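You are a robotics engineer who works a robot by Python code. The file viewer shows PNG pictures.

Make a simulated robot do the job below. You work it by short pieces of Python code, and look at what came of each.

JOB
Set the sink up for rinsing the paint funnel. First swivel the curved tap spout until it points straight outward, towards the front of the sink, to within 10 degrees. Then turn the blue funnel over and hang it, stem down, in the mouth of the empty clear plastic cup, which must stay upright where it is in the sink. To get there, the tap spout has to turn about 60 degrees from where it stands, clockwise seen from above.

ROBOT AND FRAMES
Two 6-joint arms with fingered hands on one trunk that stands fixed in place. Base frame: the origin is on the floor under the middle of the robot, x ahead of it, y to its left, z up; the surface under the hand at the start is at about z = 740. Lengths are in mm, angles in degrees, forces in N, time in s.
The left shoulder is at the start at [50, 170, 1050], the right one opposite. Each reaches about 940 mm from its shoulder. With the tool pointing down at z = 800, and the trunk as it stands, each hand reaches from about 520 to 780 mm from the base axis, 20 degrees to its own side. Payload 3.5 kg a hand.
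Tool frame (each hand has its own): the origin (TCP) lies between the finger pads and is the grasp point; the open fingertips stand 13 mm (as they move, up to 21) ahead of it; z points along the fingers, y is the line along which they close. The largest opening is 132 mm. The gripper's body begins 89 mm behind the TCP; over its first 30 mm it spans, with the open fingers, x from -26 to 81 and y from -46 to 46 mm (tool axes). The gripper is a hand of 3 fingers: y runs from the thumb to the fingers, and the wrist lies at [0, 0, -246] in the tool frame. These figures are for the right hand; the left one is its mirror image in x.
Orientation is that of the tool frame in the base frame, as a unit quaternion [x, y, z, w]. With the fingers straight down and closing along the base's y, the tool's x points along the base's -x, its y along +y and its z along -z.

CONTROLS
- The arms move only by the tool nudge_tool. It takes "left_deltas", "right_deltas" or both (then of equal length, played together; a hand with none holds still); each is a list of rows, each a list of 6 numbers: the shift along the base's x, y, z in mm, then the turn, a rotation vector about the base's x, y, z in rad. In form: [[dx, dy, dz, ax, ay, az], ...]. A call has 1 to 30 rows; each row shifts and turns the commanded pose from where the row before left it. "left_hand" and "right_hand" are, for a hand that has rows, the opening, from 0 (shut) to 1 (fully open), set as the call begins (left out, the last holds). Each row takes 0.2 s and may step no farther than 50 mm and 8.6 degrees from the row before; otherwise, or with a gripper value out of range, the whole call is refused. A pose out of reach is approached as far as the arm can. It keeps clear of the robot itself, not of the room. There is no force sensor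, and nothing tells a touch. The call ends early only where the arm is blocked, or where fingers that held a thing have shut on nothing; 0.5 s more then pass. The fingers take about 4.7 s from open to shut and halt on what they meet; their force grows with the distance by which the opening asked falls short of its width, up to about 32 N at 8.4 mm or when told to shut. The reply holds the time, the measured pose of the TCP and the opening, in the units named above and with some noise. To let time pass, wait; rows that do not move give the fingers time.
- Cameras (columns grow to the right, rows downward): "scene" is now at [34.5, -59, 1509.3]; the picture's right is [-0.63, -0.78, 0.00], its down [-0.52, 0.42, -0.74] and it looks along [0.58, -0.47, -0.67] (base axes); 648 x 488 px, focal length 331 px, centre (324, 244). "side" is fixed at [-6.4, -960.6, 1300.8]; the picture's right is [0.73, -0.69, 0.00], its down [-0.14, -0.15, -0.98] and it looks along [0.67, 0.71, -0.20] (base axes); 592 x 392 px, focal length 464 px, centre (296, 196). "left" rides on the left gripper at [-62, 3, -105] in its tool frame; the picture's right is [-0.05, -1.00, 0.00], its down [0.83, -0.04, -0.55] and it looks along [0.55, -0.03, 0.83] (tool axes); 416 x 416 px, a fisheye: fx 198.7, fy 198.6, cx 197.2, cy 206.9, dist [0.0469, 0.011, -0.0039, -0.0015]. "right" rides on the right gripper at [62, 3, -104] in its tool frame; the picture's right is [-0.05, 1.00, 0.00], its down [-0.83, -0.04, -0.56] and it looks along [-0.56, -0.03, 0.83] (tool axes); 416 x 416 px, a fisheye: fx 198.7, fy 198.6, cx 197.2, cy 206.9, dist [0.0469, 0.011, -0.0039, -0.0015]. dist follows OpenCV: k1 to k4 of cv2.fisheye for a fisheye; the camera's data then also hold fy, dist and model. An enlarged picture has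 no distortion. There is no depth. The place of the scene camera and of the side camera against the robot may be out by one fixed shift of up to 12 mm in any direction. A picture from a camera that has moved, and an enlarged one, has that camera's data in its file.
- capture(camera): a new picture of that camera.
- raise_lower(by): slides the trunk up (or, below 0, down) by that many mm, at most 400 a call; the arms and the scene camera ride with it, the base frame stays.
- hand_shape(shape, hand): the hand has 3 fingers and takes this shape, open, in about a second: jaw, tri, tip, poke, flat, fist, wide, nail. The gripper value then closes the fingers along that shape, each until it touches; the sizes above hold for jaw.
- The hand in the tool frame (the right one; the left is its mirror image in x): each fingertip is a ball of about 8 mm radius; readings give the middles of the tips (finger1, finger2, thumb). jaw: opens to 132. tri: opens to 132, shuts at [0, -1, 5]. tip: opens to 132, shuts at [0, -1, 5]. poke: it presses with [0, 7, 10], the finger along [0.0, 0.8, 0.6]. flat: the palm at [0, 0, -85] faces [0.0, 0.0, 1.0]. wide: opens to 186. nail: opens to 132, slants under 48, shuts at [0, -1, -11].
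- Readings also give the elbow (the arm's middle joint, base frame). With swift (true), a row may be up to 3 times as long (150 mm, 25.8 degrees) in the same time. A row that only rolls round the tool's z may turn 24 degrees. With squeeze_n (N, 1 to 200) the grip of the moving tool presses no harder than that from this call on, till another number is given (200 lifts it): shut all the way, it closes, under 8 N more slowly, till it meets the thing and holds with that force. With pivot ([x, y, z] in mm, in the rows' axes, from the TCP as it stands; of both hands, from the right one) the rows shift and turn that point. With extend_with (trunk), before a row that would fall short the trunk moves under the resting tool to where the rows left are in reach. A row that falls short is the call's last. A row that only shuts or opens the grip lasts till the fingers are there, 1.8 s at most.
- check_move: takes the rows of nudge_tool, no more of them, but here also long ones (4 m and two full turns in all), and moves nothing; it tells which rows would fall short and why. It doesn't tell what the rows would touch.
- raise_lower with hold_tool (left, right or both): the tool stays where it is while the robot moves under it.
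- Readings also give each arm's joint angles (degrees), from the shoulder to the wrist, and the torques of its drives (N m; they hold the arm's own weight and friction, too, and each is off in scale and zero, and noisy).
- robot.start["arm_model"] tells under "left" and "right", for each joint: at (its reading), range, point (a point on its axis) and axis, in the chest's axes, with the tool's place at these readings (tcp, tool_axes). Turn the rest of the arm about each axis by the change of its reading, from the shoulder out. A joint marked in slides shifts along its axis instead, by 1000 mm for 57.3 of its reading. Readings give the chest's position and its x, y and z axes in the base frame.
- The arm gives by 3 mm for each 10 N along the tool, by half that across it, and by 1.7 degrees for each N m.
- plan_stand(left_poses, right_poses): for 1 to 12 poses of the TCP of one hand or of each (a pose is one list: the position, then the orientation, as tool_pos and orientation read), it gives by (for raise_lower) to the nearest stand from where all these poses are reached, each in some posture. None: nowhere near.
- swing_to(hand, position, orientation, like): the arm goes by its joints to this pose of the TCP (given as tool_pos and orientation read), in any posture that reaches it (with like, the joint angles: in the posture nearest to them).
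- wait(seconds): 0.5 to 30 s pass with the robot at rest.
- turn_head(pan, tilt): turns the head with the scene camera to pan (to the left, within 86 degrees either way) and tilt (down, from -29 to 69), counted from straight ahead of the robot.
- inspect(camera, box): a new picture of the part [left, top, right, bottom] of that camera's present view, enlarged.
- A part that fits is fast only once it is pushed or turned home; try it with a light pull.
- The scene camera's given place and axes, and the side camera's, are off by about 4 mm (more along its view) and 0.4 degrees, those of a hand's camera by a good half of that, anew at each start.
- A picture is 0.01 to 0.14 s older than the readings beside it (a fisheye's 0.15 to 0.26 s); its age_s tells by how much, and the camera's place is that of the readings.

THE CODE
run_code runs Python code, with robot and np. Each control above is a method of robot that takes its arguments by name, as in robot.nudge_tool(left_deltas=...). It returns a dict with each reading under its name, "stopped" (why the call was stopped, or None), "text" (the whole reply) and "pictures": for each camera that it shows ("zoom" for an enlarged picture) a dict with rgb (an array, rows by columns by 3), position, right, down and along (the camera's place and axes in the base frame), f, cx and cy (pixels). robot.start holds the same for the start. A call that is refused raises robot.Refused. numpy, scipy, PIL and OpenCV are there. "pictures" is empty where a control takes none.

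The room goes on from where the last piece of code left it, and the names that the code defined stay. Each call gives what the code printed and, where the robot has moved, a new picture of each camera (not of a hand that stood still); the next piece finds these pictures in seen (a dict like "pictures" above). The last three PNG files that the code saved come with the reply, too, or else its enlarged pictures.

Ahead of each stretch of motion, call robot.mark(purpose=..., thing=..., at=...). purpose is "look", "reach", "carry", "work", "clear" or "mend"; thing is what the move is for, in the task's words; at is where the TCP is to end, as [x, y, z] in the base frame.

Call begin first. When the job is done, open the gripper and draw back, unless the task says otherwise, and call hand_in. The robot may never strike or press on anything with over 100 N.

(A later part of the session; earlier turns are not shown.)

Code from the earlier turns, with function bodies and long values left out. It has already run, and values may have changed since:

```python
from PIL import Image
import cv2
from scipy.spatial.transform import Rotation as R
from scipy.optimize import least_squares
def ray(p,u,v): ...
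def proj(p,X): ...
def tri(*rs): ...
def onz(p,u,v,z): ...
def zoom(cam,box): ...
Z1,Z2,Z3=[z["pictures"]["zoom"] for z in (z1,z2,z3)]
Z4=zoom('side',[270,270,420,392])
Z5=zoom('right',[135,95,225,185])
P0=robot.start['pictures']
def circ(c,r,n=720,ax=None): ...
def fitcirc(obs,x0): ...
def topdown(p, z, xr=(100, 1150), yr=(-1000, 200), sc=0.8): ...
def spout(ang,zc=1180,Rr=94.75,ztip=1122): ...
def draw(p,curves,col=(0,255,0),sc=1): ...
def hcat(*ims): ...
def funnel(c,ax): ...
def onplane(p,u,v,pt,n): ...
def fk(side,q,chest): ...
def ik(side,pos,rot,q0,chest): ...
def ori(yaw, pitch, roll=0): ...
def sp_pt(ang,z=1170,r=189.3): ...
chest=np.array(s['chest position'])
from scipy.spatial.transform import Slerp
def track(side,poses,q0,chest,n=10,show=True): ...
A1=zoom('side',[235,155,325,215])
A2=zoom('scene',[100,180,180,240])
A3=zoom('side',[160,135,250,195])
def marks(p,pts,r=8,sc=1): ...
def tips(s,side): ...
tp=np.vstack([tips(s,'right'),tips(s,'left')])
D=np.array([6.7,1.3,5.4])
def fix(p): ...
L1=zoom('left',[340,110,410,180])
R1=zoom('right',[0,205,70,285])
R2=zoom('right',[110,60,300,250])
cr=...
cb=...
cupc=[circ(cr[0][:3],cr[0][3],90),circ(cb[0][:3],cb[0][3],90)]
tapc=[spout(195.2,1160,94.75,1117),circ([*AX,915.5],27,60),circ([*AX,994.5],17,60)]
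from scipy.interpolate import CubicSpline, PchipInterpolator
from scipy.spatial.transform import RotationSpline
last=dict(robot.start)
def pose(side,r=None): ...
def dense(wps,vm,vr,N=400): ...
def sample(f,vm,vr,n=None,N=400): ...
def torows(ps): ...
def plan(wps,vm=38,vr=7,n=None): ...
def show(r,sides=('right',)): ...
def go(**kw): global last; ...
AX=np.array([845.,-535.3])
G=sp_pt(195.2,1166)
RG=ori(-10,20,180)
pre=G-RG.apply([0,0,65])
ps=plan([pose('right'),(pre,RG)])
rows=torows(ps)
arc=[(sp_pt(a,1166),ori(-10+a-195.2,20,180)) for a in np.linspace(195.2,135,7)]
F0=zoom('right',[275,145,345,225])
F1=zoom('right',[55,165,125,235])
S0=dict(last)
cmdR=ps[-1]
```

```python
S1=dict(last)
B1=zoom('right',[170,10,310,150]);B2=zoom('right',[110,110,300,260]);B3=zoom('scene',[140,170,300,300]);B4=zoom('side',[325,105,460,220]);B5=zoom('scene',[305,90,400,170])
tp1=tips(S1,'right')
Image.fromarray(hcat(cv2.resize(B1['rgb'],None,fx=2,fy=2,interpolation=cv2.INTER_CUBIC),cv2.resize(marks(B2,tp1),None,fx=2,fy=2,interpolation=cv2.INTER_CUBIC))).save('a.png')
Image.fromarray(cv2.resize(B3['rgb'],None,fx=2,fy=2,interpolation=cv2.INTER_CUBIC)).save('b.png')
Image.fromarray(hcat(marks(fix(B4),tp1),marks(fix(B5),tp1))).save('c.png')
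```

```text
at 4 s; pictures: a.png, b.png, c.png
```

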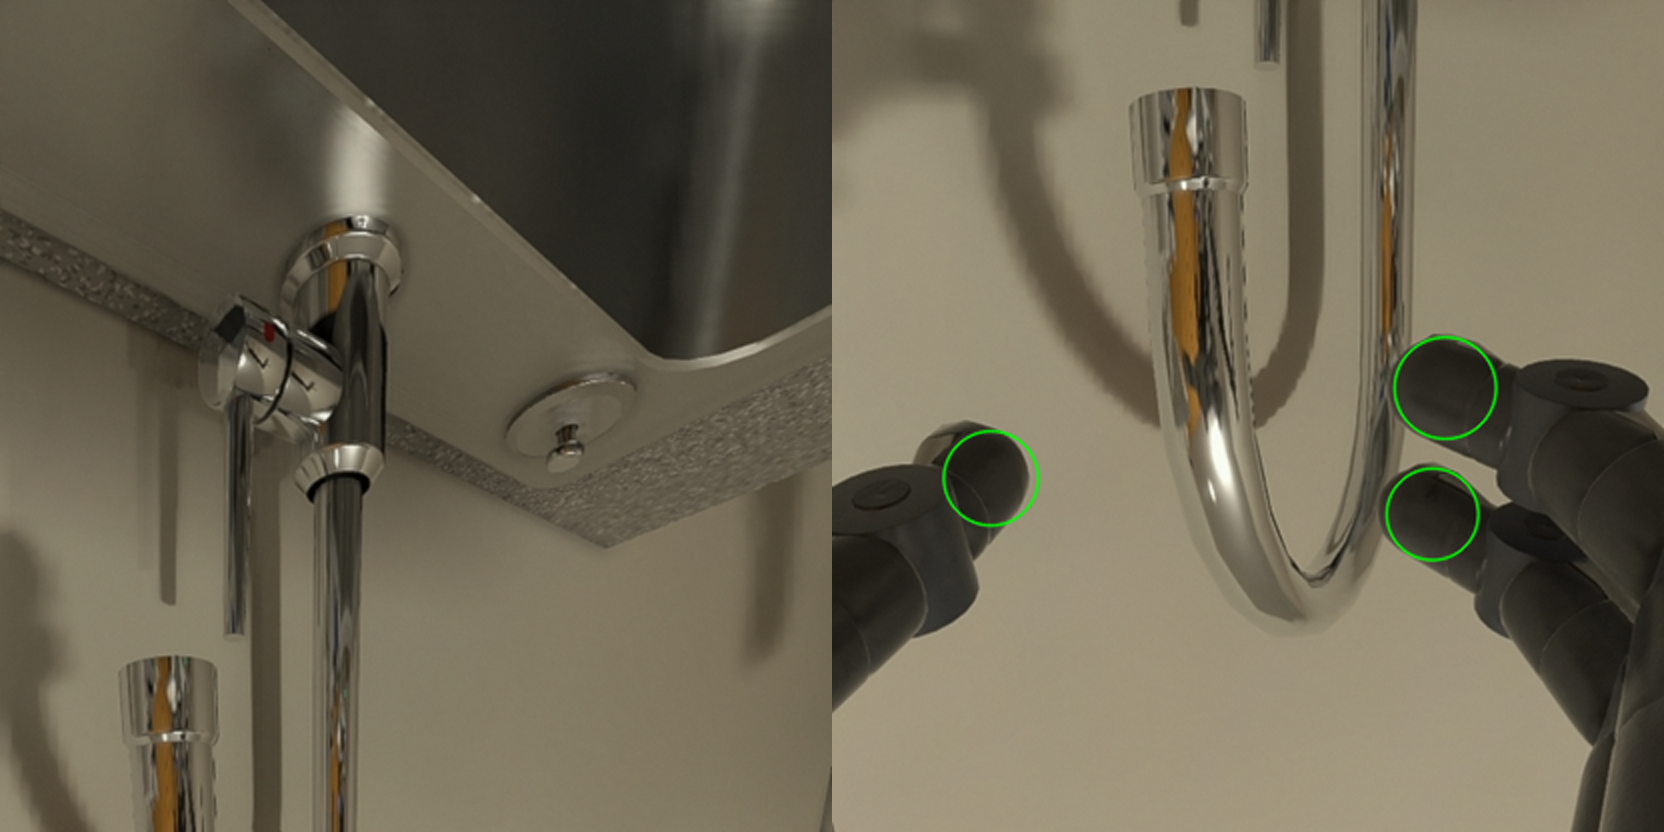

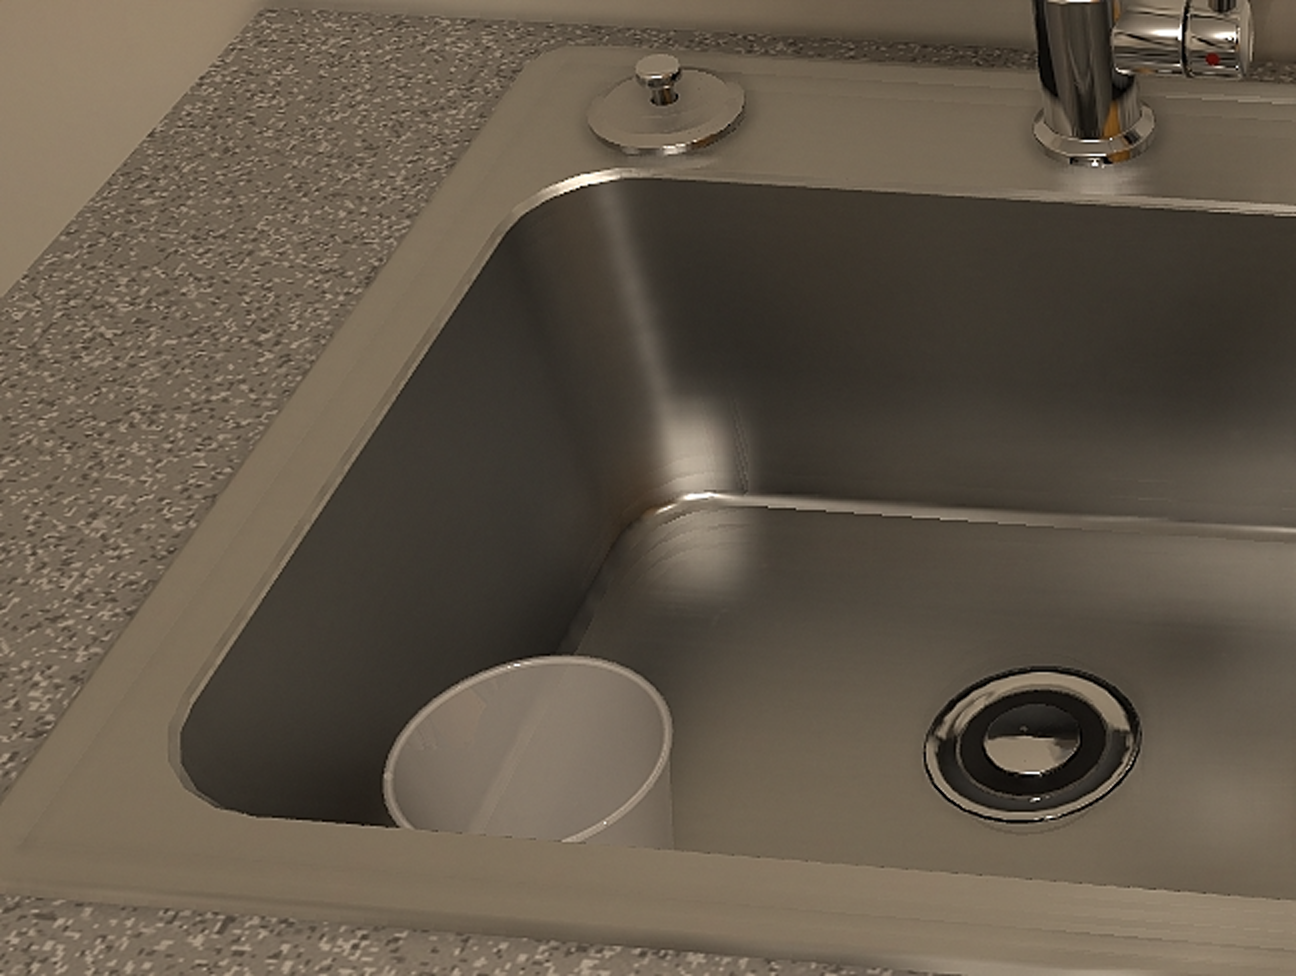

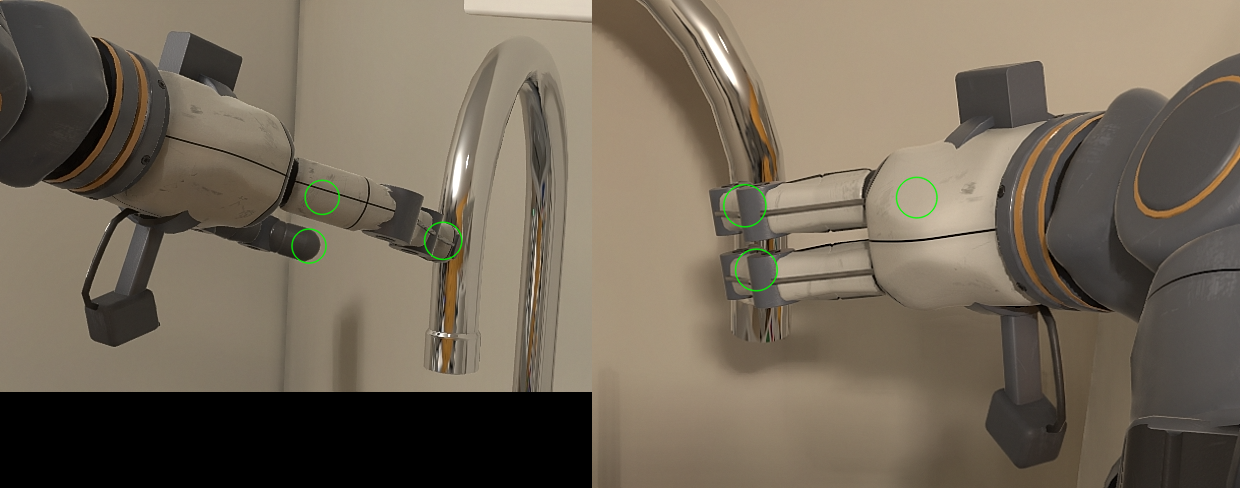

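```python
for S,p in ((S0,P0['right']),(S0,F0),(S0,Z5),(S1,B1),(S1,B2)):
    Tt,Rr=pose('right',S);print(Rr.inv().apply(p['position']-Tt),Rr.inv().apply(p['along']),p['position'])
def adj(p,kind,x):
    q=dict(p);M=np.stack([p['right'],p['down'],p['along']],1)
    i={'scene':3,'side':9,'right':15,'left':21}[kind]
    q['position']=np.array(p['position'])+M@x[i:i+3]+(x[:3] if kind in('scene','side') else 0)
    M2=M@R.from_rotvec(np.radians(x[i+3:i+6])).as_matrix()
    q['right'],q['down'],q['along']=M2.T
    return q
prior=np.r_[[7]*3,[2,2,4],[.25]*3,[2,2,4],[.25]*3,[1.2,1.2,2.2],[.17]*3,[1.2,1.2,2.2],[.17]*3]
PT={'collar':[('scene',Z1,396.5,269),('side',Z2,305.5,192),('right',B2,(1191-832)/2,192/2),('side',B4,453,332)],
 'bodytop':[('scene',Z1,234,358),('side',Z2,344,285),('right',B1,338/2,492/2),('right',R1,548-416,237)],
 'lever':[('scene',Z1,298,289),('side',Z2,370,236),('right',B1,234/2,635/2),('right',B2,(1268-832)/2,64/2)],
 'knob':[('scene',B3,657/2,66/2),('side',Z2,291,279.5),('right',B1,565/2,459/2)],
 'corner':[('scene',B3,259/2,9/2),('right',B1,605/2,547/2),('side',Z2,304,252)],
 'red':[('scene',B3,1212/2,59/2),('right',B1,269/2,331/2),('right',R1,486-416,123)],
}
KN=[(tp[0],'side',A1,140,257),(tp[1],'side',A1,191,249),(tp[2],'side',A1,441,314),(tp[0],'scene',A2,899-592,403),(tp1[0],'side',fix(B4),0,0)]
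KN=KN[:4]+[(tp1[0],'side',B4,305,243),(tp[4],'side',A3,1399-1240,255),(tp[3],'side',A3,1445-1240,249),(tp1[0],'right',B2,(1443-832)/2,385/2),(tp1[1],'right',B2,(1427-832)/2,511/2),(tp1[2],'right',B2,(982-832)/2,472/2)]
CI={'cup':[('side',Z4,[(66.5,50),(199,49),(133,25),(133,76),(90,69),(178,68)]),('right',Z5,[(88,212),(337,220),(210,88),(215,345)]),
  ('scene',B3,[(383/2,780/2),(672/2,728/2),(563/2,655/2),(440/2,692/2),(620/2,817/2)]),('left',L1,[(61,272),(229,192),(190,160),(103,306)])]}
def bundle():
    names=list(PT);X0=[tri(*[ray(p,u,v) for k,p,u,v in PT[n]])[0] for n in names]
    x0=np.r_[np.zeros(27),np.ravel(X0),700,-202,866,48]
    def f(x):
        res=list(x[:27]/prior)
        def e(k,p,u,v,X,sg):
            q=adj(p,k,x);d=(X-q['position'])@q['along'];return (proj(q,X)[0]-[u,v])*d/q['f']/sg
        for j,n in enumerate(names):
            for k,p,u,v in PT[n]: res+=list(e(k,p,u,v,x[27+3*j:30+3*j],1.2))
        for X,k,p,u,v in KN: res+=list(e(k,p,u,v,X,1.5))
        c=x[-4:]
        for k,p,pts in CI['cup']:
            q=adj(p,k,x)
            for u,v in pts: res.append((np.linalg.norm(onz(q,u,v,c[2])[:2]-c[:2])-c[3])/1.2)
        return np.array(res)
    r=least_squares(f,x0)
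    return r,{n:r.x[27+3*j:30+3*j] for j,n in enumerate(names)}
rb,XP=bundle();CAL=rb.x[:27]
print(CAL.reshape(-1,3));print(XP,rb.x[-4:]);print(rb.fun[27:].round(1))
```

```text
[  63.01     0.71  -104.773] [-0.557 -0.031  0.83 ] [ 620.4 -168.6 1183.9]
[  63.01     0.71  -104.773] [-0.557 -0.031  0.83 ] [ 620.4 -168.6 1183.9]
[  63.01     0.71  -104.773] [-0.557 -0.031  0.83 ] [ 620.4 -168.6 1183.9]
[  62.276    2.175 -105.557] [-0.555 -0.029  0.831] [ 481.1 -550.6 1166.3]
[  62.276    2.175 -105.557] [-0.555 -0.029  0.831] [ 481.1 -550.6 1166.3]
[[-6.249 -1.812 -4.754]
 [-0.232  0.529 -0.286]
 [-0.018  0.066  0.085]
 [ 0.153  0.174 -2.546]
 [-0.018  0.025 -0.132]
 [ 0.914 -0.063  0.901]
 [ 0.071  0.205  0.189]
 [ 0.55  -0.277 -0.904]
 [ 0.022  0.065 -0.03 ]]
{'collar': array([ 659.84 , -586.967, 1134.622]), 'bodytop': array([ 842.867, -537.804,  996.521]), 'lever': array([ 796.045, -583.995, 1068.401]), 'knob': array([ 972.865, -399.194,  938.636]), 'corner': array([1189.029, -294.529,  909.848]), 'red': array([ 790.734, -566.726,  963.624])} [ 701.668 -199.089  862.168   49.45 ]
[ 0.1  0.1  0.1 -0.5  0.1 -0.2  0.   0.1  0.2 -0.5  0.4 -1.   0.1 -0.9  0.2 -0.3 -0.   0.6  0.1 -0.1  0.2  0.5 -0.3 -0.   0.1  0.3  0.1  0.2  0.2  0.4 -0.
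 -0.3  0.   0.2 -0.2  0.5  0.  -0.1  0.   0.   0.  -0.1 -0.6 -0.4 -0.8 -0.2 -0.  -0.3 -0.7  0.6 -0.   1.3  0.   0.1  0.6  0.3 -0.6  0.2 -0.2  0.3 -0.2  0.8
  0.  -0.  -1.3  0.1 -0.9 -1.1  0.3 -0.7 -0.4  0.3  0.1 -0.  -0.3  0.7  0.8  1.4  1.  -0.1  0.2]
at 4 s; pictures: none, as the robot has not moved
```

```python
AX=XP['bodytop'][:2].copy();CUP=rb.x[-4:].copy()
RS=187.8;ZS=1178
G=sp_pt(195.04,ZS,RS)
ps=plan([cmdR,(G,RG)],vm=22)
r=go(right_deltas=torows(ps),right_hand=0.32);cmdR=ps[-1]
r=go(right_deltas=[[0]*6],right_hand=0.0,squeeze_n=18)
print(G)
```

```text
t 5.5 stopped None chest [1.0, -1.5, 1049.3]
  right tool_pos [659.5, -587.6, 1178.6]
  right orientation [0.072, 0.816, -0.053, 0.571]
  right finger_gap 42.6
  right fingertips [[12.0, 29.1, 5.4], [-12.3, 28.3, 5.2], [0.8, -30.0, 3.4]]
  right joint angles [44.6, 111.8, 0.0, 8.9, 41.2, -53.5, -130.9]
  right joint torques [0.64, 14.2, 0.27, 10.21, 0.54, 0.51, -0.1]
t 7.3 stopped None chest [1.1, -1.5, 1049.3]
  right tool_pos [659.9, -587.3, 1178.3]
  right orientation [0.072, 0.816, -0.053, 0.571]
  right finger_gap 19.5
  right fingertips [[12.0, 17.1, 4.9], [-12.2, 16.6, 4.5], [-0.3, -17.2, 3.1]]
  right joint angles [44.6, 111.8, 0.0, 8.9, 41.2, -53.4, -130.9]
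  right joint torques [1.18, 13.47, 0.02, 8.63, 0.35, 0.27, -0.03]
[ 661.5   -586.537 1178.   ]
at 7 s; pictures: scene, right, side
```

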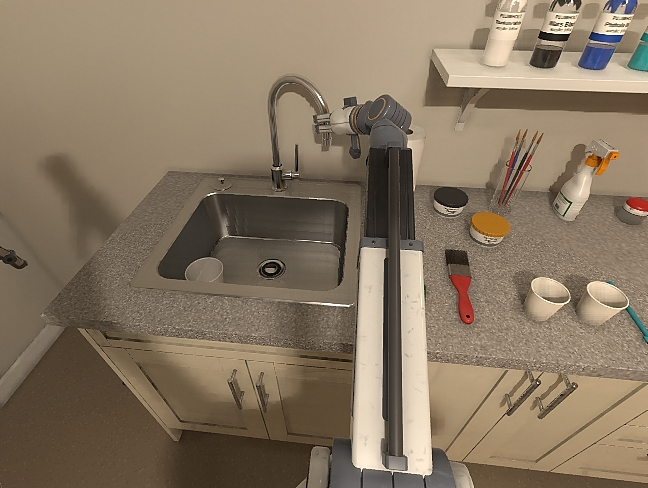

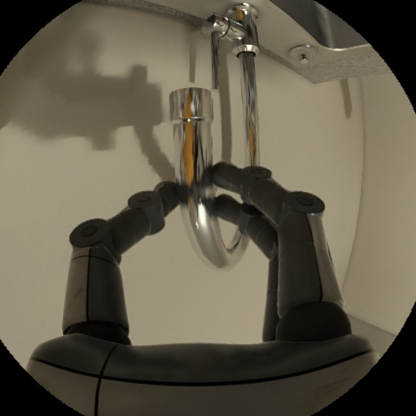

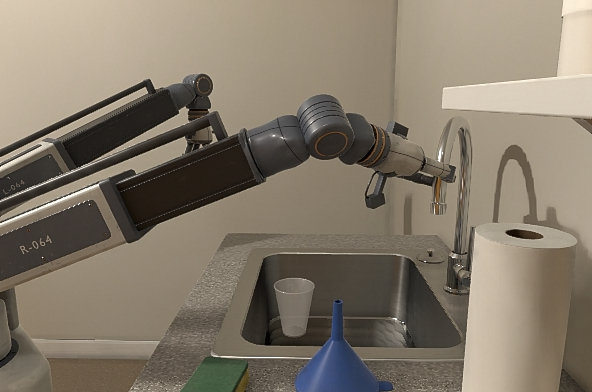

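```python
cmdR=(np.array([659.8,-587.4,1178.4]),cmdR[1])
c3=np.array([*AX,cmdR[0][2]])
def farc(u):
    Rz=R.from_euler('z',-60.5*u,degrees=True)
    return c3+Rz.apply(cmdR[0]-c3),Rz*cmdR[1]
ps=sample(farc,40,3.8)
robot.mark(purpose="work",thing="curved tap spout",at=[float(v) for v in ps[-1][0]])
r=go(right_deltas=torows(ps));cmdR=ps[-1];print(cmdR[0])
S2=dict(last)
C1=zoom('scene',[200,60,320,200]);C2=zoom('side',[350,100,490,240]);C3=zoom('right',[130,0,290,160])
tapc=[spout(135,1160,94.75,1117)]
Image.fromarray(hcat(draw(adj(C1,'scene',CAL),tapc),draw(adj(C2,'side',CAL),tapc),draw(adj(C3,'right',CAL),tapc))).save('a.png')
```

```text
t 11.3 stopped None chest [1.2, -1.0, 1049.3]
  right tool_pos [710.1, -403.7, 1178.9]
  right orientation [0.471, 0.671, -0.332, 0.467]
  right finger_gap 19.3
  right fingertips [[12.0, 17.1, 4.9], [-12.2, 16.6, 4.5], [-0.2, -16.8, 3.6]]
  right joint angles [1.4, 110.2, 0.0, 11.4, -63.6, -78.6, -26.9]
  right joint torques [0.31, 15.05, 0.01, 11.27, -1.13, 0.82, -0.07]
[ 709.555 -402.893 1178.4  ]
at 11 s; pictures: scene, right, side, a.png
```

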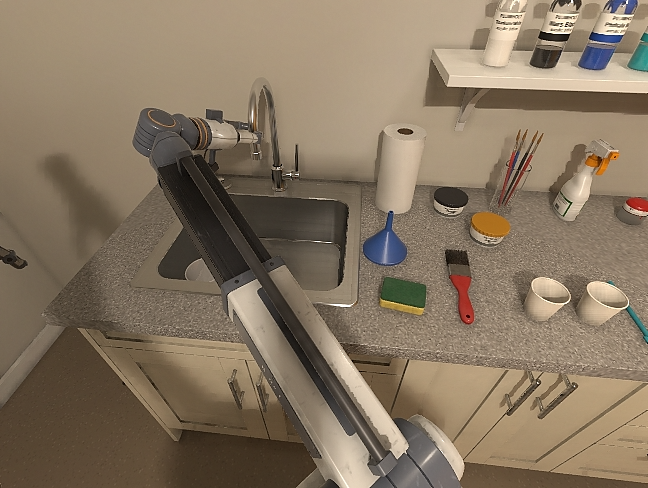

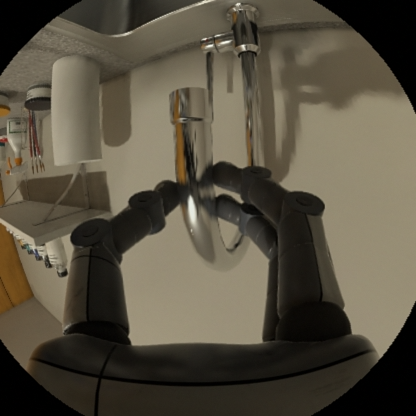

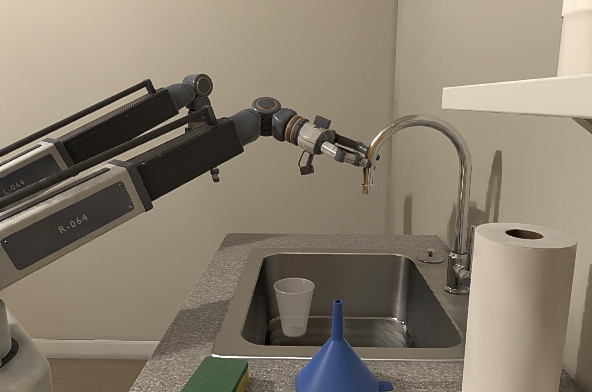

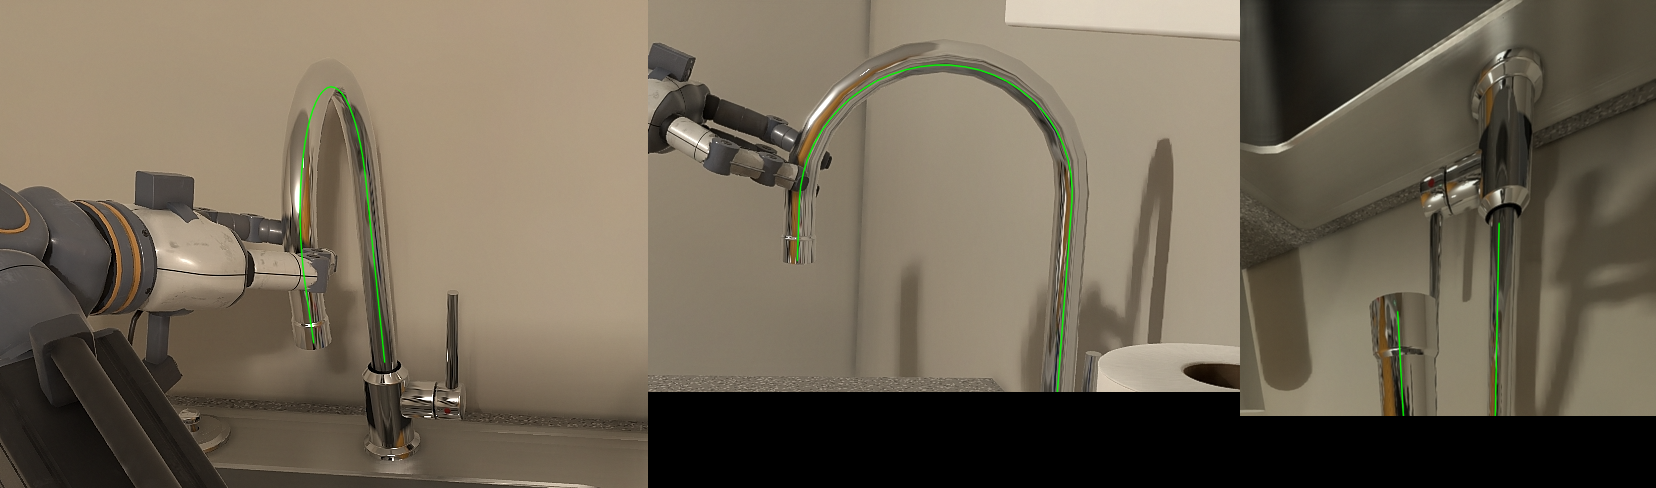

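```python
sc=lambda p:adj(p,'scene',CAL);sd=lambda p:adj(p,'side',CAL);rc=lambda p:adj(p,'right',CAL);lc=lambda p:adj(p,'left',CAL)
tip,_=tri(ray(sc(Z3),345,97),ray(sd(Z4),273.5,101));neck,_=tri(ray(sc(Z3),329,196),ray(sd(Z4),271,220));print(tip,neck)
RF=ori(-106,0,180);ST=np.array([*tip[:2],1014.])
GF=ST-RF.apply([0,0,2.5])
preF=GF-RF.apply([0,0,60])
back=(cmdR[0]-cmdR[1].apply([0,0,42]),cmdR[1])
mid=(np.array([600,-385,1140.]),ori(-84,14,180))
psF=plan([cmdR,back,mid,(preF,RF)],vm=34)
q=np.array(last['right_joint angles'])
for p,rr in psF:
    q=ik('right',p,rr,q,chest);print(p.round(0),(p+rr.apply([0,0,-246])).round(0),q.round(0),'tube in tool',rr.inv().apply(np.array([709,-404,min(max(p[2],1117),1180)])-p).round(0))
print(robot.check_move(right_deltas=torows(psF+[(GF,RF)]))['text'])
qF=ik('right',GF,RF,q,chest);print(qF)
H=np.array([665,-135,1020.]);RH=ori(38,0,0)
qH=ik('right',H,RH,[15,86,0,1,90,-55,0],chest);print(qH)
def oriL(close,tilt):
    # left tool: y (fingers) toward azimuth close, wrist leaning toward close+90
    y=np.array([np.cos(np.radians(close)),np.sin(np.radians(close)),0]);w=np.array([-y[1],y[0],0])
    z=-(np.cos(np.radians(tilt))*np.array([0,0,1])+np.sin(np.radians(tilt))*w)
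    return R.from_matrix(np.stack([np.cross(y,z),y,z],1))
RL=oriL(38,18)
for p in (H+[0,0,102]-RL.apply([0,0,90]),H+[0,0,102],np.array([*CUP[:2],1020]),np.array([*CUP[:2],882])):
    print(p,ik('left',p,RL,[-20,110,0,14,0,-100,50],chest))
print(robot.check_move(left_deltas=torows([pose('left')]+[(p,RL) for p in (H+[0,0,102]-RL.apply([0,0,90]),H+[0,0,102],np.array([*CUP[:2],1020]),np.array([*CUP[:2],882]))]))['text'])
```

```text
[ 419.518 -585.194 1035.801] [ 419.352 -585.504  982.705]
[ 710. -403. 1178.] [ 632. -185. 1263.] [  1. 110.   0.  11. -64. -79. -26.] tube in tool [-0. -1.  1.]
[ 708. -393. 1183.] [ 631. -176. 1267.] [  0. 110.   0.  11. -64. -80. -26.] tube in tool [-1. -3. 11.]
[ 703. -374. 1190.] [ 625. -157. 1274.] [ -1. 111.   0.  11. -64. -81. -26.] tube in tool [-1. -4. 31.]
[ 678. -367. 1187.] [ 608. -146. 1268.] [ -3. 111.   0.  10. -67. -84. -25.] tube in tool [-8. 19. 44.]
[ 651. -372. 1172.] [ 594. -145. 1247.] [ -3. 110.   0.   9. -70. -86. -22.] tube in tool [-14.  49.  43.]
[ 624. -378. 1156.] [ 583. -145. 1223.] [ -3. 108.   0.   8. -73. -88. -19.] tube in tool [-11.  79.  39.]
[ 599. -385. 1139.] [ 575. -148. 1198.] [ -3. 106.   0.   7. -76. -91. -16.] tube in tool [ -7. 108.  29.]
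[ 574. -395. 1123.] [ 567. -155. 1173.] [ -2. 103.   0.   6. -79. -93. -13.] tube in tool [ -2. 135.  12.]
[ 550. -408. 1107.] [ 558. -166. 1149.] [ -1. 101.   0.   6. -81. -94. -10.] tube in tool [ -8. 159. -11.]
[ 528. -423. 1091.] [ 548. -181. 1125.] [  1.  98.   0.   5. -83. -95.  -8.] tube in tool [-21. 179. -38.]
[ 506. -441. 1075.] [ 537. -198. 1102.] [  3.  96.   0.   4. -84. -95.  -6.] tube in tool [-35. 196. -66.]
[ 487. -460. 1060.] [ 527. -218. 1080.] [  6.  93.   0.   3. -86. -94.  -3.] tube in tool [-51. 210. -95.]
[ 469. -480. 1044.] [ 517. -239. 1058.] [  8.  91.   0.   3. -87. -93.  -1.] tube in tool [ -67.  220. -126.]
[ 452. -502. 1029.] [ 510. -263. 1036.] [ 11.  88.   0.   3. -88. -92.   2.] tube in tool [ -85.  226. -158.]
[ 442. -517. 1019.] [ 506. -280. 1021.] [ 13.  86.   0.   3. -89. -92.   3.] tube in tool [ -97.  228. -180.]
[ 437. -525. 1014.] [ 505. -289. 1014.] [ 14.  86.   0.   3. -90. -92.   4.] tube in tool [-103.  228. -191.]
every row is in reach
right fingertips at the last pose, as now bent (base frame): [[435.0, -593.0, 1003.0], [435.0, -593.0, 1027.0], [403.0, -583.0, 1015.0]]
[ 21.781  85.559   0.      3.047 -90.468 -84.242   4.402]
[ 15.372  85.999   0.      1.005  92.904 -53.475  -4.901]
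[ 647.878 -113.084 1207.595] [ -21.937  123.338    0.      16.702    9.366 -107.47    64.01 ]
[ 665. -135. 1122.] [ -23.231  116.279    0.      15.461    8.722 -100.322   64.01 ]
[ 701.668 -199.089 1020.   ] [-26.987 106.678   0.     16.54    7.538 -90.326  66.124]
[ 701.668 -199.089  882.   ] [-26.993  95.505   0.     15.003   7.671 -79.249  64.648]
left hand would fall short: row 1, 3, 4 (row 1: joint 3 at its end (1 is at the shoulder); short by 66.0 mm and 12.0 degrees; another posture of the arm reaches the last pose; with extend_with the robot looks for a place from which the rows are in reach)
left fingertips at the last pose, as now bent (base frame): [[767.0, -163.0, 883.0], [753.0, -145.0, 876.0], [642.0, -246.0, 880.0]]
at 11 s; pictures: scene, side
```

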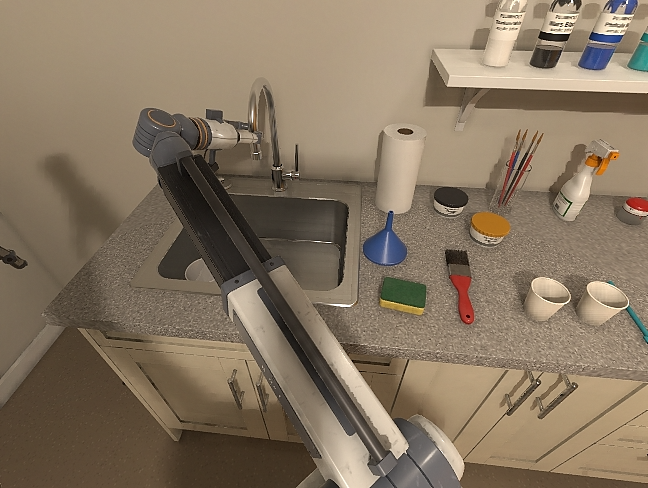

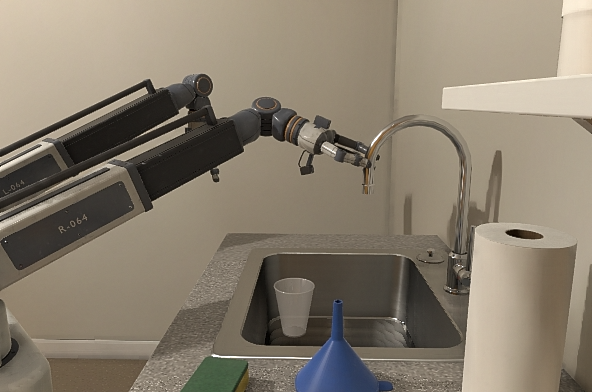

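```python
fl=lambda v:[float(a) for a in v]
robot.mark(purpose="clear",thing="curved tap spout",at=fl(back[0]))
r=go(right_deltas=[[0]*6],right_hand=0.33)
ps=plan([cmdR,back],vm=30)
r=go(right_deltas=torows(ps));cmdR=ps[-1]
robot.mark(purpose="reach",thing="blue funnel",at=fl(GF))
ps=plan([cmdR,mid,(preF,RF)],vm=36)
r=go(right_deltas=torows(ps));cmdR=ps[-1];print(cmdR[0])
S3=dict(last)
E1=zoom('right',[100,20,300,220]);E2=zoom('side',[250,250,420,392])
fc=funnel([*tip[:2],910],[0,0,1])
Image.fromarray(hcat(draw(rc(E1),fc,sc=2),draw(sd(E2),fc,sc=2))).save('a.png')
```

```text
t 12.5 stopped None chest [1.3, -1.1, 1049.3]
  right tool_pos [709.2, -404.2, 1180.1]
  right orientation [0.471, 0.67, -0.332, 0.468]
  right finger_gap 42.3
  right fingertips [[12.3, 28.7, 4.6], [-11.4, 28.7, 5.2], [0.1, -29.6, 3.6]]
  right joint angles [1.5, 110.2, 0.0, 11.4, -63.6, -78.4, -26.9]
  right joint torques [0.17, 14.52, 0.16, 9.27, -0.78, 0.32, -0.08]
t 14.4 stopped None chest [1.2, -1.0, 1049.3]
  right tool_pos [697.7, -366.6, 1194.6]
  right orientation [0.471, 0.67, -0.332, 0.468]
  right finger_gap 42.4
  right fingertips [[12.3, 28.7, 4.6], [-11.4, 28.7, 5.2], [0.1, -29.6, 3.6]]
  right joint angles [-2.3, 111.9, 0.0, 11.0, -64.9, -82.3, -26.9]
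  right joint torques [0.88, 14.06, 0.28, 10.63, -0.77, 0.37, -0.12]
t 17.5 stopped None chest [1.1, -1.2, 1049.3]
  right tool_pos [435.8, -525.8, 1014.4]
  right orientation [-0.563, -0.426, 0.566, -0.426]
  right finger_gap 42.5
  right fingertips [[12.3, 28.7, 4.6], [-11.4, 28.7, 5.2], [0.1, -29.6, 3.6]]
  right joint angles [14.7, 85.6, 0.0, 2.8, -90.1, -91.3, 4.2]
  right joint torques [0.83, 11.72, 0.15, -0.7, -0.94, -0.09, -0.09]
[ 436.745 -525.115 1014.   ]
at 17 s; pictures: scene, right, side
```

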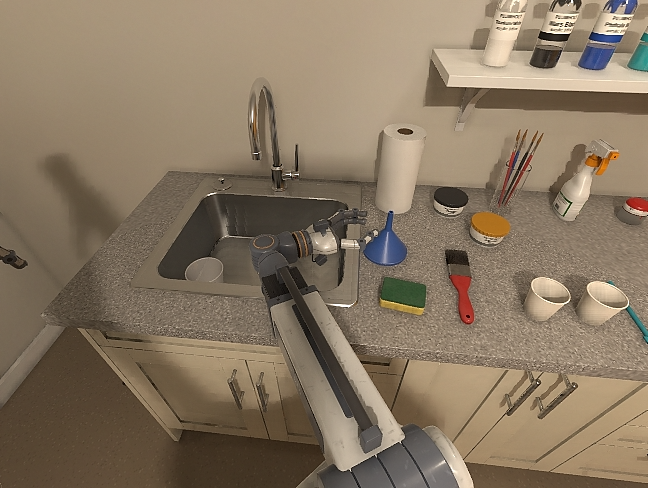

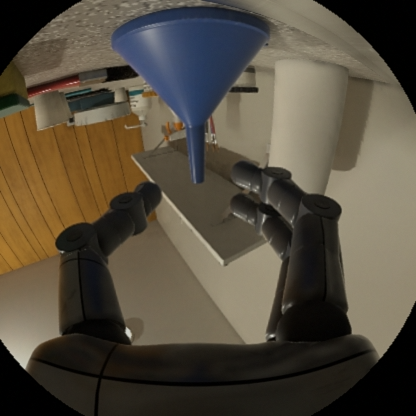

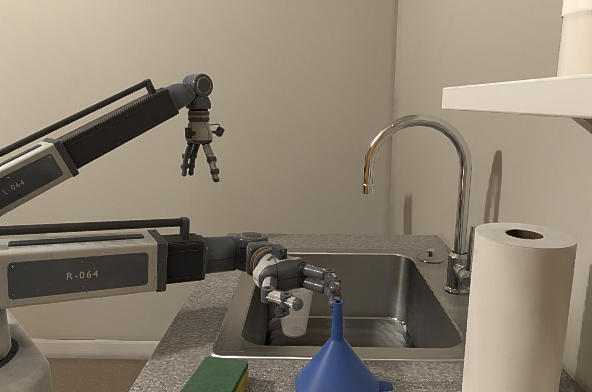

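```python
E1=zoom('right',[100,0,300,200]);E2=zoom('side',[260,255,400,392]);E3=zoom('scene',[300,190,420,280])
tp3=tips(S3,'right')
def both(p,curves,pts,sc=1):
    q=dict(p);q['rgb']=marks(p,pts);return draw(q,curves,sc=sc)
Image.fromarray(hcat(both(rc(E1),fc,tp3),both(sd(E2),fc,tp3),both(sc(E3),fc,tp3))).save('f1.png')
```

```text
at 17 s; pictures: f1.png
```

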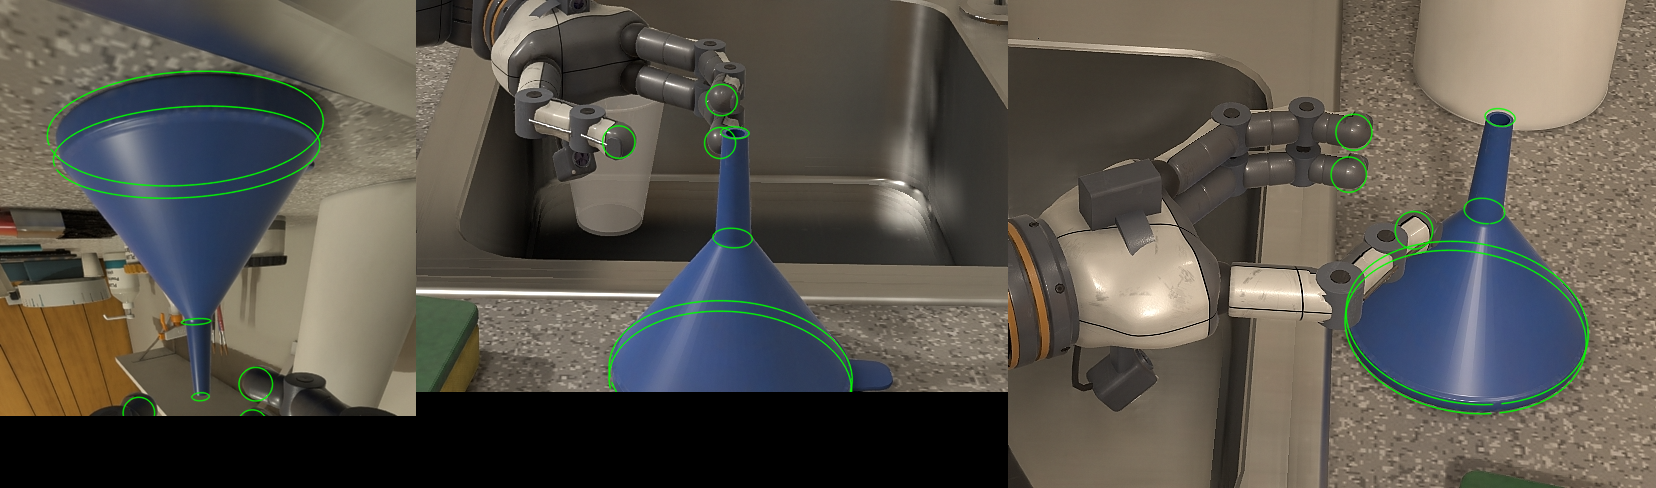

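```python
cmdR=(cmdR[0]+[-0.5,-0.7,0.6],cmdR[1])
GF=ST-RF.apply([0,0,3.0])
ps=plan([cmdR,(GF,RF)],vm=22)
r=go(right_deltas=torows(ps),right_hand=0.24);cmdR=ps[-1]
r=go(right_deltas=[[0]*6],right_hand=0.0,squeeze_n=18)
print(GF)
S4=dict(last)
E1=zoom('right',[110,80,290,260]);E2=zoom('side',[260,255,400,392]);E3=zoom('scene',[330,185,430,275])
tp3=tips(S4,'right')
prof=[(0,57),(5,57),(71,9),(124,6)];fc=funnel([*tip[:2],912],[0,0,1])
Image.fromarray(hcat(both(rc(E1),fc[2:],tp3),both(sd(E2),fc,tp3),both(sc(E3),fc,tp3))).save('f2.png')
```

```text
t 19.0 stopped None chest [1.0, -1.3, 1049.3]
  right tool_pos [420.2, -583.8, 1014.9]
  right orientation [-0.563, -0.426, 0.565, -0.426]
  right finger_gap 32.3
  right fingertips [[11.4, 22.8, 5.0], [-11.9, 24.3, 5.0], [-0.1, -25.1, 3.7]]
  right joint angles [21.8, 85.7, 0.0, 3.0, -90.6, -84.2, 4.2]
  right joint torques [0.17, 11.6, 0.39, -1.06, -0.98, -0.11, -0.07]
t 20.4 stopped None chest [1.0, -1.3, 1049.3]
  right tool_pos [420.2, -583.6, 1015.0]
  right orientation [-0.563, -0.426, 0.567, -0.425]
  right finger_gap 11.3
  right fingertips [[12.0, 14.4, 5.2], [-12.2, 13.1, 4.9], [0.2, -13.0, 3.5]]
  right joint angles [21.8, 85.7, 0.0, 3.0, -90.6, -84.2, 4.2]
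  right joint torques [0.43, 11.53, 0.21, -0.76, -0.9, -0.1, -0.13]
[ 420.345 -582.31  1014.   ]
at 20 s; pictures: scene, right, side, f2.png
```

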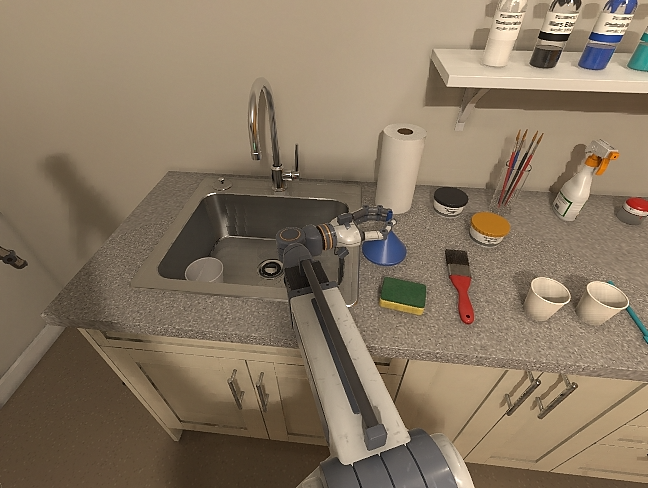

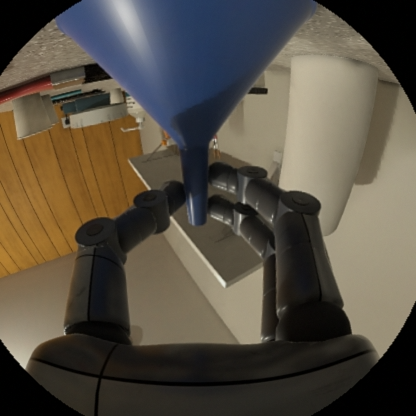

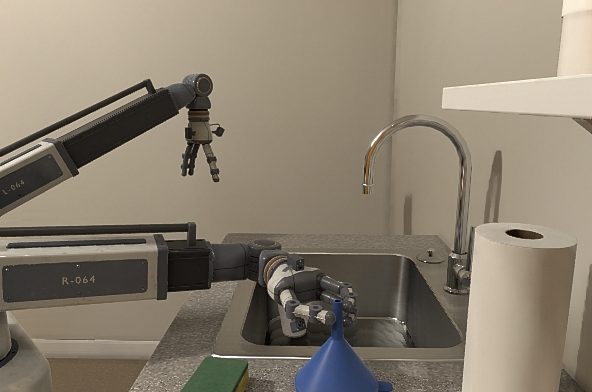

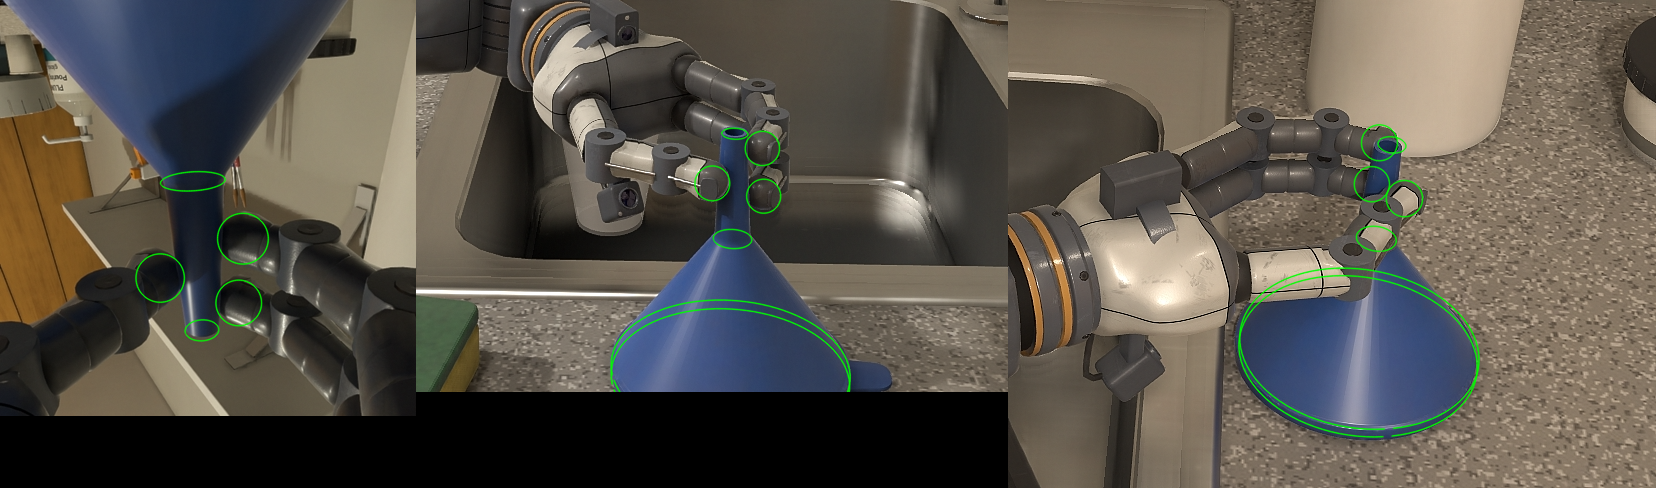

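```python
cmdR=(np.array([420.2,-583.5,1014.9]),cmdR[1])
qF=ik('right',*cmdR,last['right_joint angles'],chest)
H=np.array([660,-135,1020.]);RH=ori(38,0,0)
qH=ik('right',H,RH,[15,86,0,1,90,-55,0],chest)
qL=ik('right',cmdR[0]+[3,6,50],cmdR[1],qF,chest)
Q=np.array([qF,qL,[10,103,0,1.8,-58,-76,0],[2,108,0,1.0,0,-58,-2],[7,99,0,0.9,52,-50,-4],qH])
tt=np.array([0,0.09,0.33,0.58,0.8,1.0])
fq=PchipInterpolator(tt,Q)
fflip=lambda u:fk('right',fq(u),chest)
psR=sample(fflip,30,7.5,n=28)
RL=oriL(45,22)
GL=H+[0,0,103-8]
preL=GL-RL.apply([0,0,80])
cmdL=pose('left');print(cmdL[0])
psL=plan([cmdL,(np.array([650,30,1175.]),oriL(66,13)),(preL,RL)],n=17)
psL=[psL[0]]*(len(psR)-len(psL))+psL
fpts=np.vstack(funnel([103,0,2],[-1,0,0])+[circ([70,0,2],35,30,[1,0,0]),cmdR[1].inv().apply(np.array([[468,-644,914]])-cmdR[0])])
hpts=np.array([[81,y,z] for y in(-15,15) for z in(-123,-85)]+[[x,y,z] for x in(-28,28) for y in(-50,50) for z in(-138,-50)]+[[-58,0,-110],[0,0,21]])
spp=spout(135,1168,94.75,1117)
lpts=np.array([[x,y,z] for x in(-12,12) for y,z in((74,5),(-75,4),(70,-20),(-70,-20),(58,-50),(-58,-50),(40,-89),(-40,-89),(0,-89))]+[[-62,0,-105]])
from scipy.spatial.distance import cdist
q=qF;ql=np.array(last['left_joint angles'])
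for (p,rr),(pl,rl) in zip(psR,psL):
    W=p+rr.apply(np.vstack([fpts,hpts]));q=ik('right',p,rr,q,chest);ql=ik('left',pl,rl,ql,chest)
    print(p.round(0),q.round(0),'zmin %.0f spout %.0f left %.0f'%(W[:,2].min(),cdist(W,spp).min()-12,cdist(W,pl+rl.apply(lpts)).min()-12),ql.round(1))
rowsR=torows(psR);rowsL=torows(psL)
print(np.degrees(np.linalg.norm(np.array(rowsR)[:,3:],axis=1)).max(),np.linalg.norm(np.array(rowsR)[:,:3],axis=1).max())
print(robot.check_move(right_deltas=rowsR+[[0]*6],left_deltas=rowsL+torows([psL[-1],(GL,RL)]))['text'])
for nm,uv in (('left wall',(400/2,400/2)),('left wall',(250/2,622/2)),('front wall',(300/2,820/2)),('front wall',(800/2,858/2))):
    X=onz(sc(B3),*uv,913)[:2]-CUP[:2];print(nm,X@[.7071,.7071],X@[-.7071,.7071])
```

```text
[ 683.7  169.  1089.3]
[ 420. -583. 1015.] [ 22.  86.   0.   3. -90. -84.   4.] zmin 912 spout 212 left 572 [  -0.   114.2    0.    15.8    0.  -114.3   90. ]
[ 420. -583. 1026.] [ 22.  87.   0.   3. -90. -84.   3.] zmin 923 spout 208 left 571 [  -0.   114.2    0.    15.8    0.  -114.3   90. ]
[ 421. -580. 1049.] [ 21.  90.   0.   3. -90. -85.  -1.] zmin 946 spout 201 left 568 [  -0.   114.2    0.    15.8    0.  -114.3   90. ]
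[ 432. -569. 1078.] [ 20.  94.   0.   3. -88. -84.  -2.] zmin 972 spout 190 left 552 [  -0.   114.2    0.    15.8    0.  -114.3   90. ]
[ 454. -550. 1077.] [ 17.  97.   0.   3. -81. -83.  -1.] zmin 966 spout 175 left 522 [  -0.   114.2    0.    15.8    0.  -114.3   90. ]
[ 477. -527. 1069.] [ 15.  99.   0.   2. -75. -81.  -1.] zmin 953 spout 162 left 492 [  -0.   114.2    0.    15.8    0.  -114.3   90. ]
[ 500. -503. 1059.] [ 13. 101.   0.   2. -68. -79.  -0.] zmin 941 spout 156 left 464 [  -0.   114.2    0.    15.8    0.  -114.3   90. ]
[ 521. -478. 1048.] [ 11. 102.   0.   2. -62. -77.  -0.] zmin 930 spout 140 left 437 [  -0.   114.2    0.    15.8    0.  -114.3   90. ]
[ 541. -451. 1038.] [  9. 103.   0.   2. -55. -75.  -0.] zmin 921 spout 127 left 407 [  -0.   114.2    0.    15.8    0.  -114.3   90. ]
[ 561. -424. 1030.] [  8. 104.   0.   2. -49. -73.  -0.] zmin 914 spout 117 left 378 [  -0.   114.2    0.    15.8    0.  -114.3   90. ]
[ 579. -395. 1023.] [  7. 105.   0.   1. -43. -71.  -0.] zmin 911 spout 108 left 351 [  -0.   114.2    0.    15.8    0.  -114.3   90. ]
[ 596. -365. 1019.] [  6. 106.   0.   1. -37. -69.  -1.] zmin 911 spout 106 left 325 [  -0.   114.2    0.    15.8    0.  -114.3   90. ]
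[ 611. -334. 1016.] [  5. 106.   0.   1. -31. -67.  -1.] zmin 914 spout 112 left 294 [  -0.4  114.7    0.    15.7    0.1 -114.3   89.5]
[ 624. -302. 1016.] [  4. 107.   0.   1. -24. -65.  -1.] zmin 921 spout 124 left 260 [  -1.2  115.6    0.    15.5    0.3 -114.3   88.6]
[ 636. -269. 1017.] [  3. 107.   0.   1. -18. -63.  -1.] zmin 930 spout 140 left 220 [  -2.5  117.     0.    15.3    0.6 -114.1   87.2]
[ 645. -236. 1021.] [  2. 108.   0.   1. -11. -61.  -2.] zmin 943 spout 158 left 175 [  -3.9  118.3    0.    15.1    0.9 -113.8   85.9]
[ 653. -202. 1026.] [  2. 108.   0.   1.  -3. -59.  -2.] zmin 961 spout 178 left 130 [  -5.4  119.6    0.    14.9    1.2 -113.4   84.6]
[ 658. -172. 1031.] [  2. 108.   0.   1.   6. -57.  -2.] zmin 979 spout 196 left 91 [  -6.9  120.7    0.    14.7    1.5 -112.9   83.3]
[ 662. -147. 1032.] [  3. 107.   0.   1.  15. -55.  -3.] zmin 996 spout 210 left 63 [  -8.5  121.7    0.    14.6    1.8 -112.2   82. ]
[ 665. -127. 1032.] [  3. 105.   0.   1.  24. -53.  -3.] zmin 1011 spout 220 left 45 [ -10.2  122.4    0.    14.4    2.3 -111.4   80.7]
[ 667. -113. 1031.] [  4. 103.   0.   1.  33. -52.  -3.] zmin 1006 spout 219 left 37 [ -11.8  122.9    0.    14.3    2.8 -110.3   79.4]
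[ 669. -104. 1029.] [  6. 101.   0.   1.  42. -50.  -4.] zmin 1001 spout 215 left 36 [ -13.5  123.2    0.    14.2    3.5 -109.2   78.1]
[ 669.  -98. 1029.] [  7.  99.   0.   1.  51. -50.  -4.] zmin 998 spout 212 left 38 [ -15.1  123.4    0.    14.2    4.3 -108.2   76.9]
[ 668.  -95. 1029.] [  8.  97.   0.   1.  60. -50.  -4.] zmin 998 spout 210 left 40 [ -16.6  123.5    0.    14.2    5.2 -107.1   75.7]
[ 667.  -98. 1029.] [ 10.  95.   0.   1.  68. -50.  -4.] zmin 997 spout 209 left 44 [ -18.1  123.5    0.    14.3    6.1 -106.    74.5]
[ 666. -106. 1027.] [ 11.  92.   0.   1.  77. -51.  -5.] zmin 989 spout 209 left 47 [ -19.6  123.4    0.    14.4    6.9 -104.9   73.3]
[ 664. -118. 1024.] [ 13.  89.   0.   1.  85. -52.  -5.] zmin 975 spout 199 left 50 [ -21.1  123.2    0.    14.5    7.7 -103.7   72.1]
[ 661. -129. 1021.] [ 15.  87.   0.   1.  90. -53.  -5.] zmin 966 spout 194 left 50 [ -22.1  123.     0.    14.6    8.2 -102.8   71.3]
[ 660. -135. 1020.] [ 16.  86.   0.   1.  93. -54.  -5.] zmin 962 spout 192 left 50 [ -22.5  122.9    0.    14.6    8.4 -102.3   70.9]
8.687227967162139 34.74806715128967
every row is in reach
left fingertips at the last pose, as now bent (base frame): [[720.0, -91.0, 1117.0], [705.0, -75.0, 1108.0], [607.0, -188.0, 1113.0]]
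right fingertips at the last pose, as now bent (base frame): [[674.0, -142.0, 1032.0], [673.0, -141.0, 1008.0], [656.0, -122.0, 1020.0]]
left wall 87.10964959643626 -128.18492548338577
left wall 88.53871875744535 -4.311385632111289
front wall 31.486745251922343 81.73896702103097
front wall -131.1855920350194 81.22460169609148
at 20 s; pictures: scene, side
```

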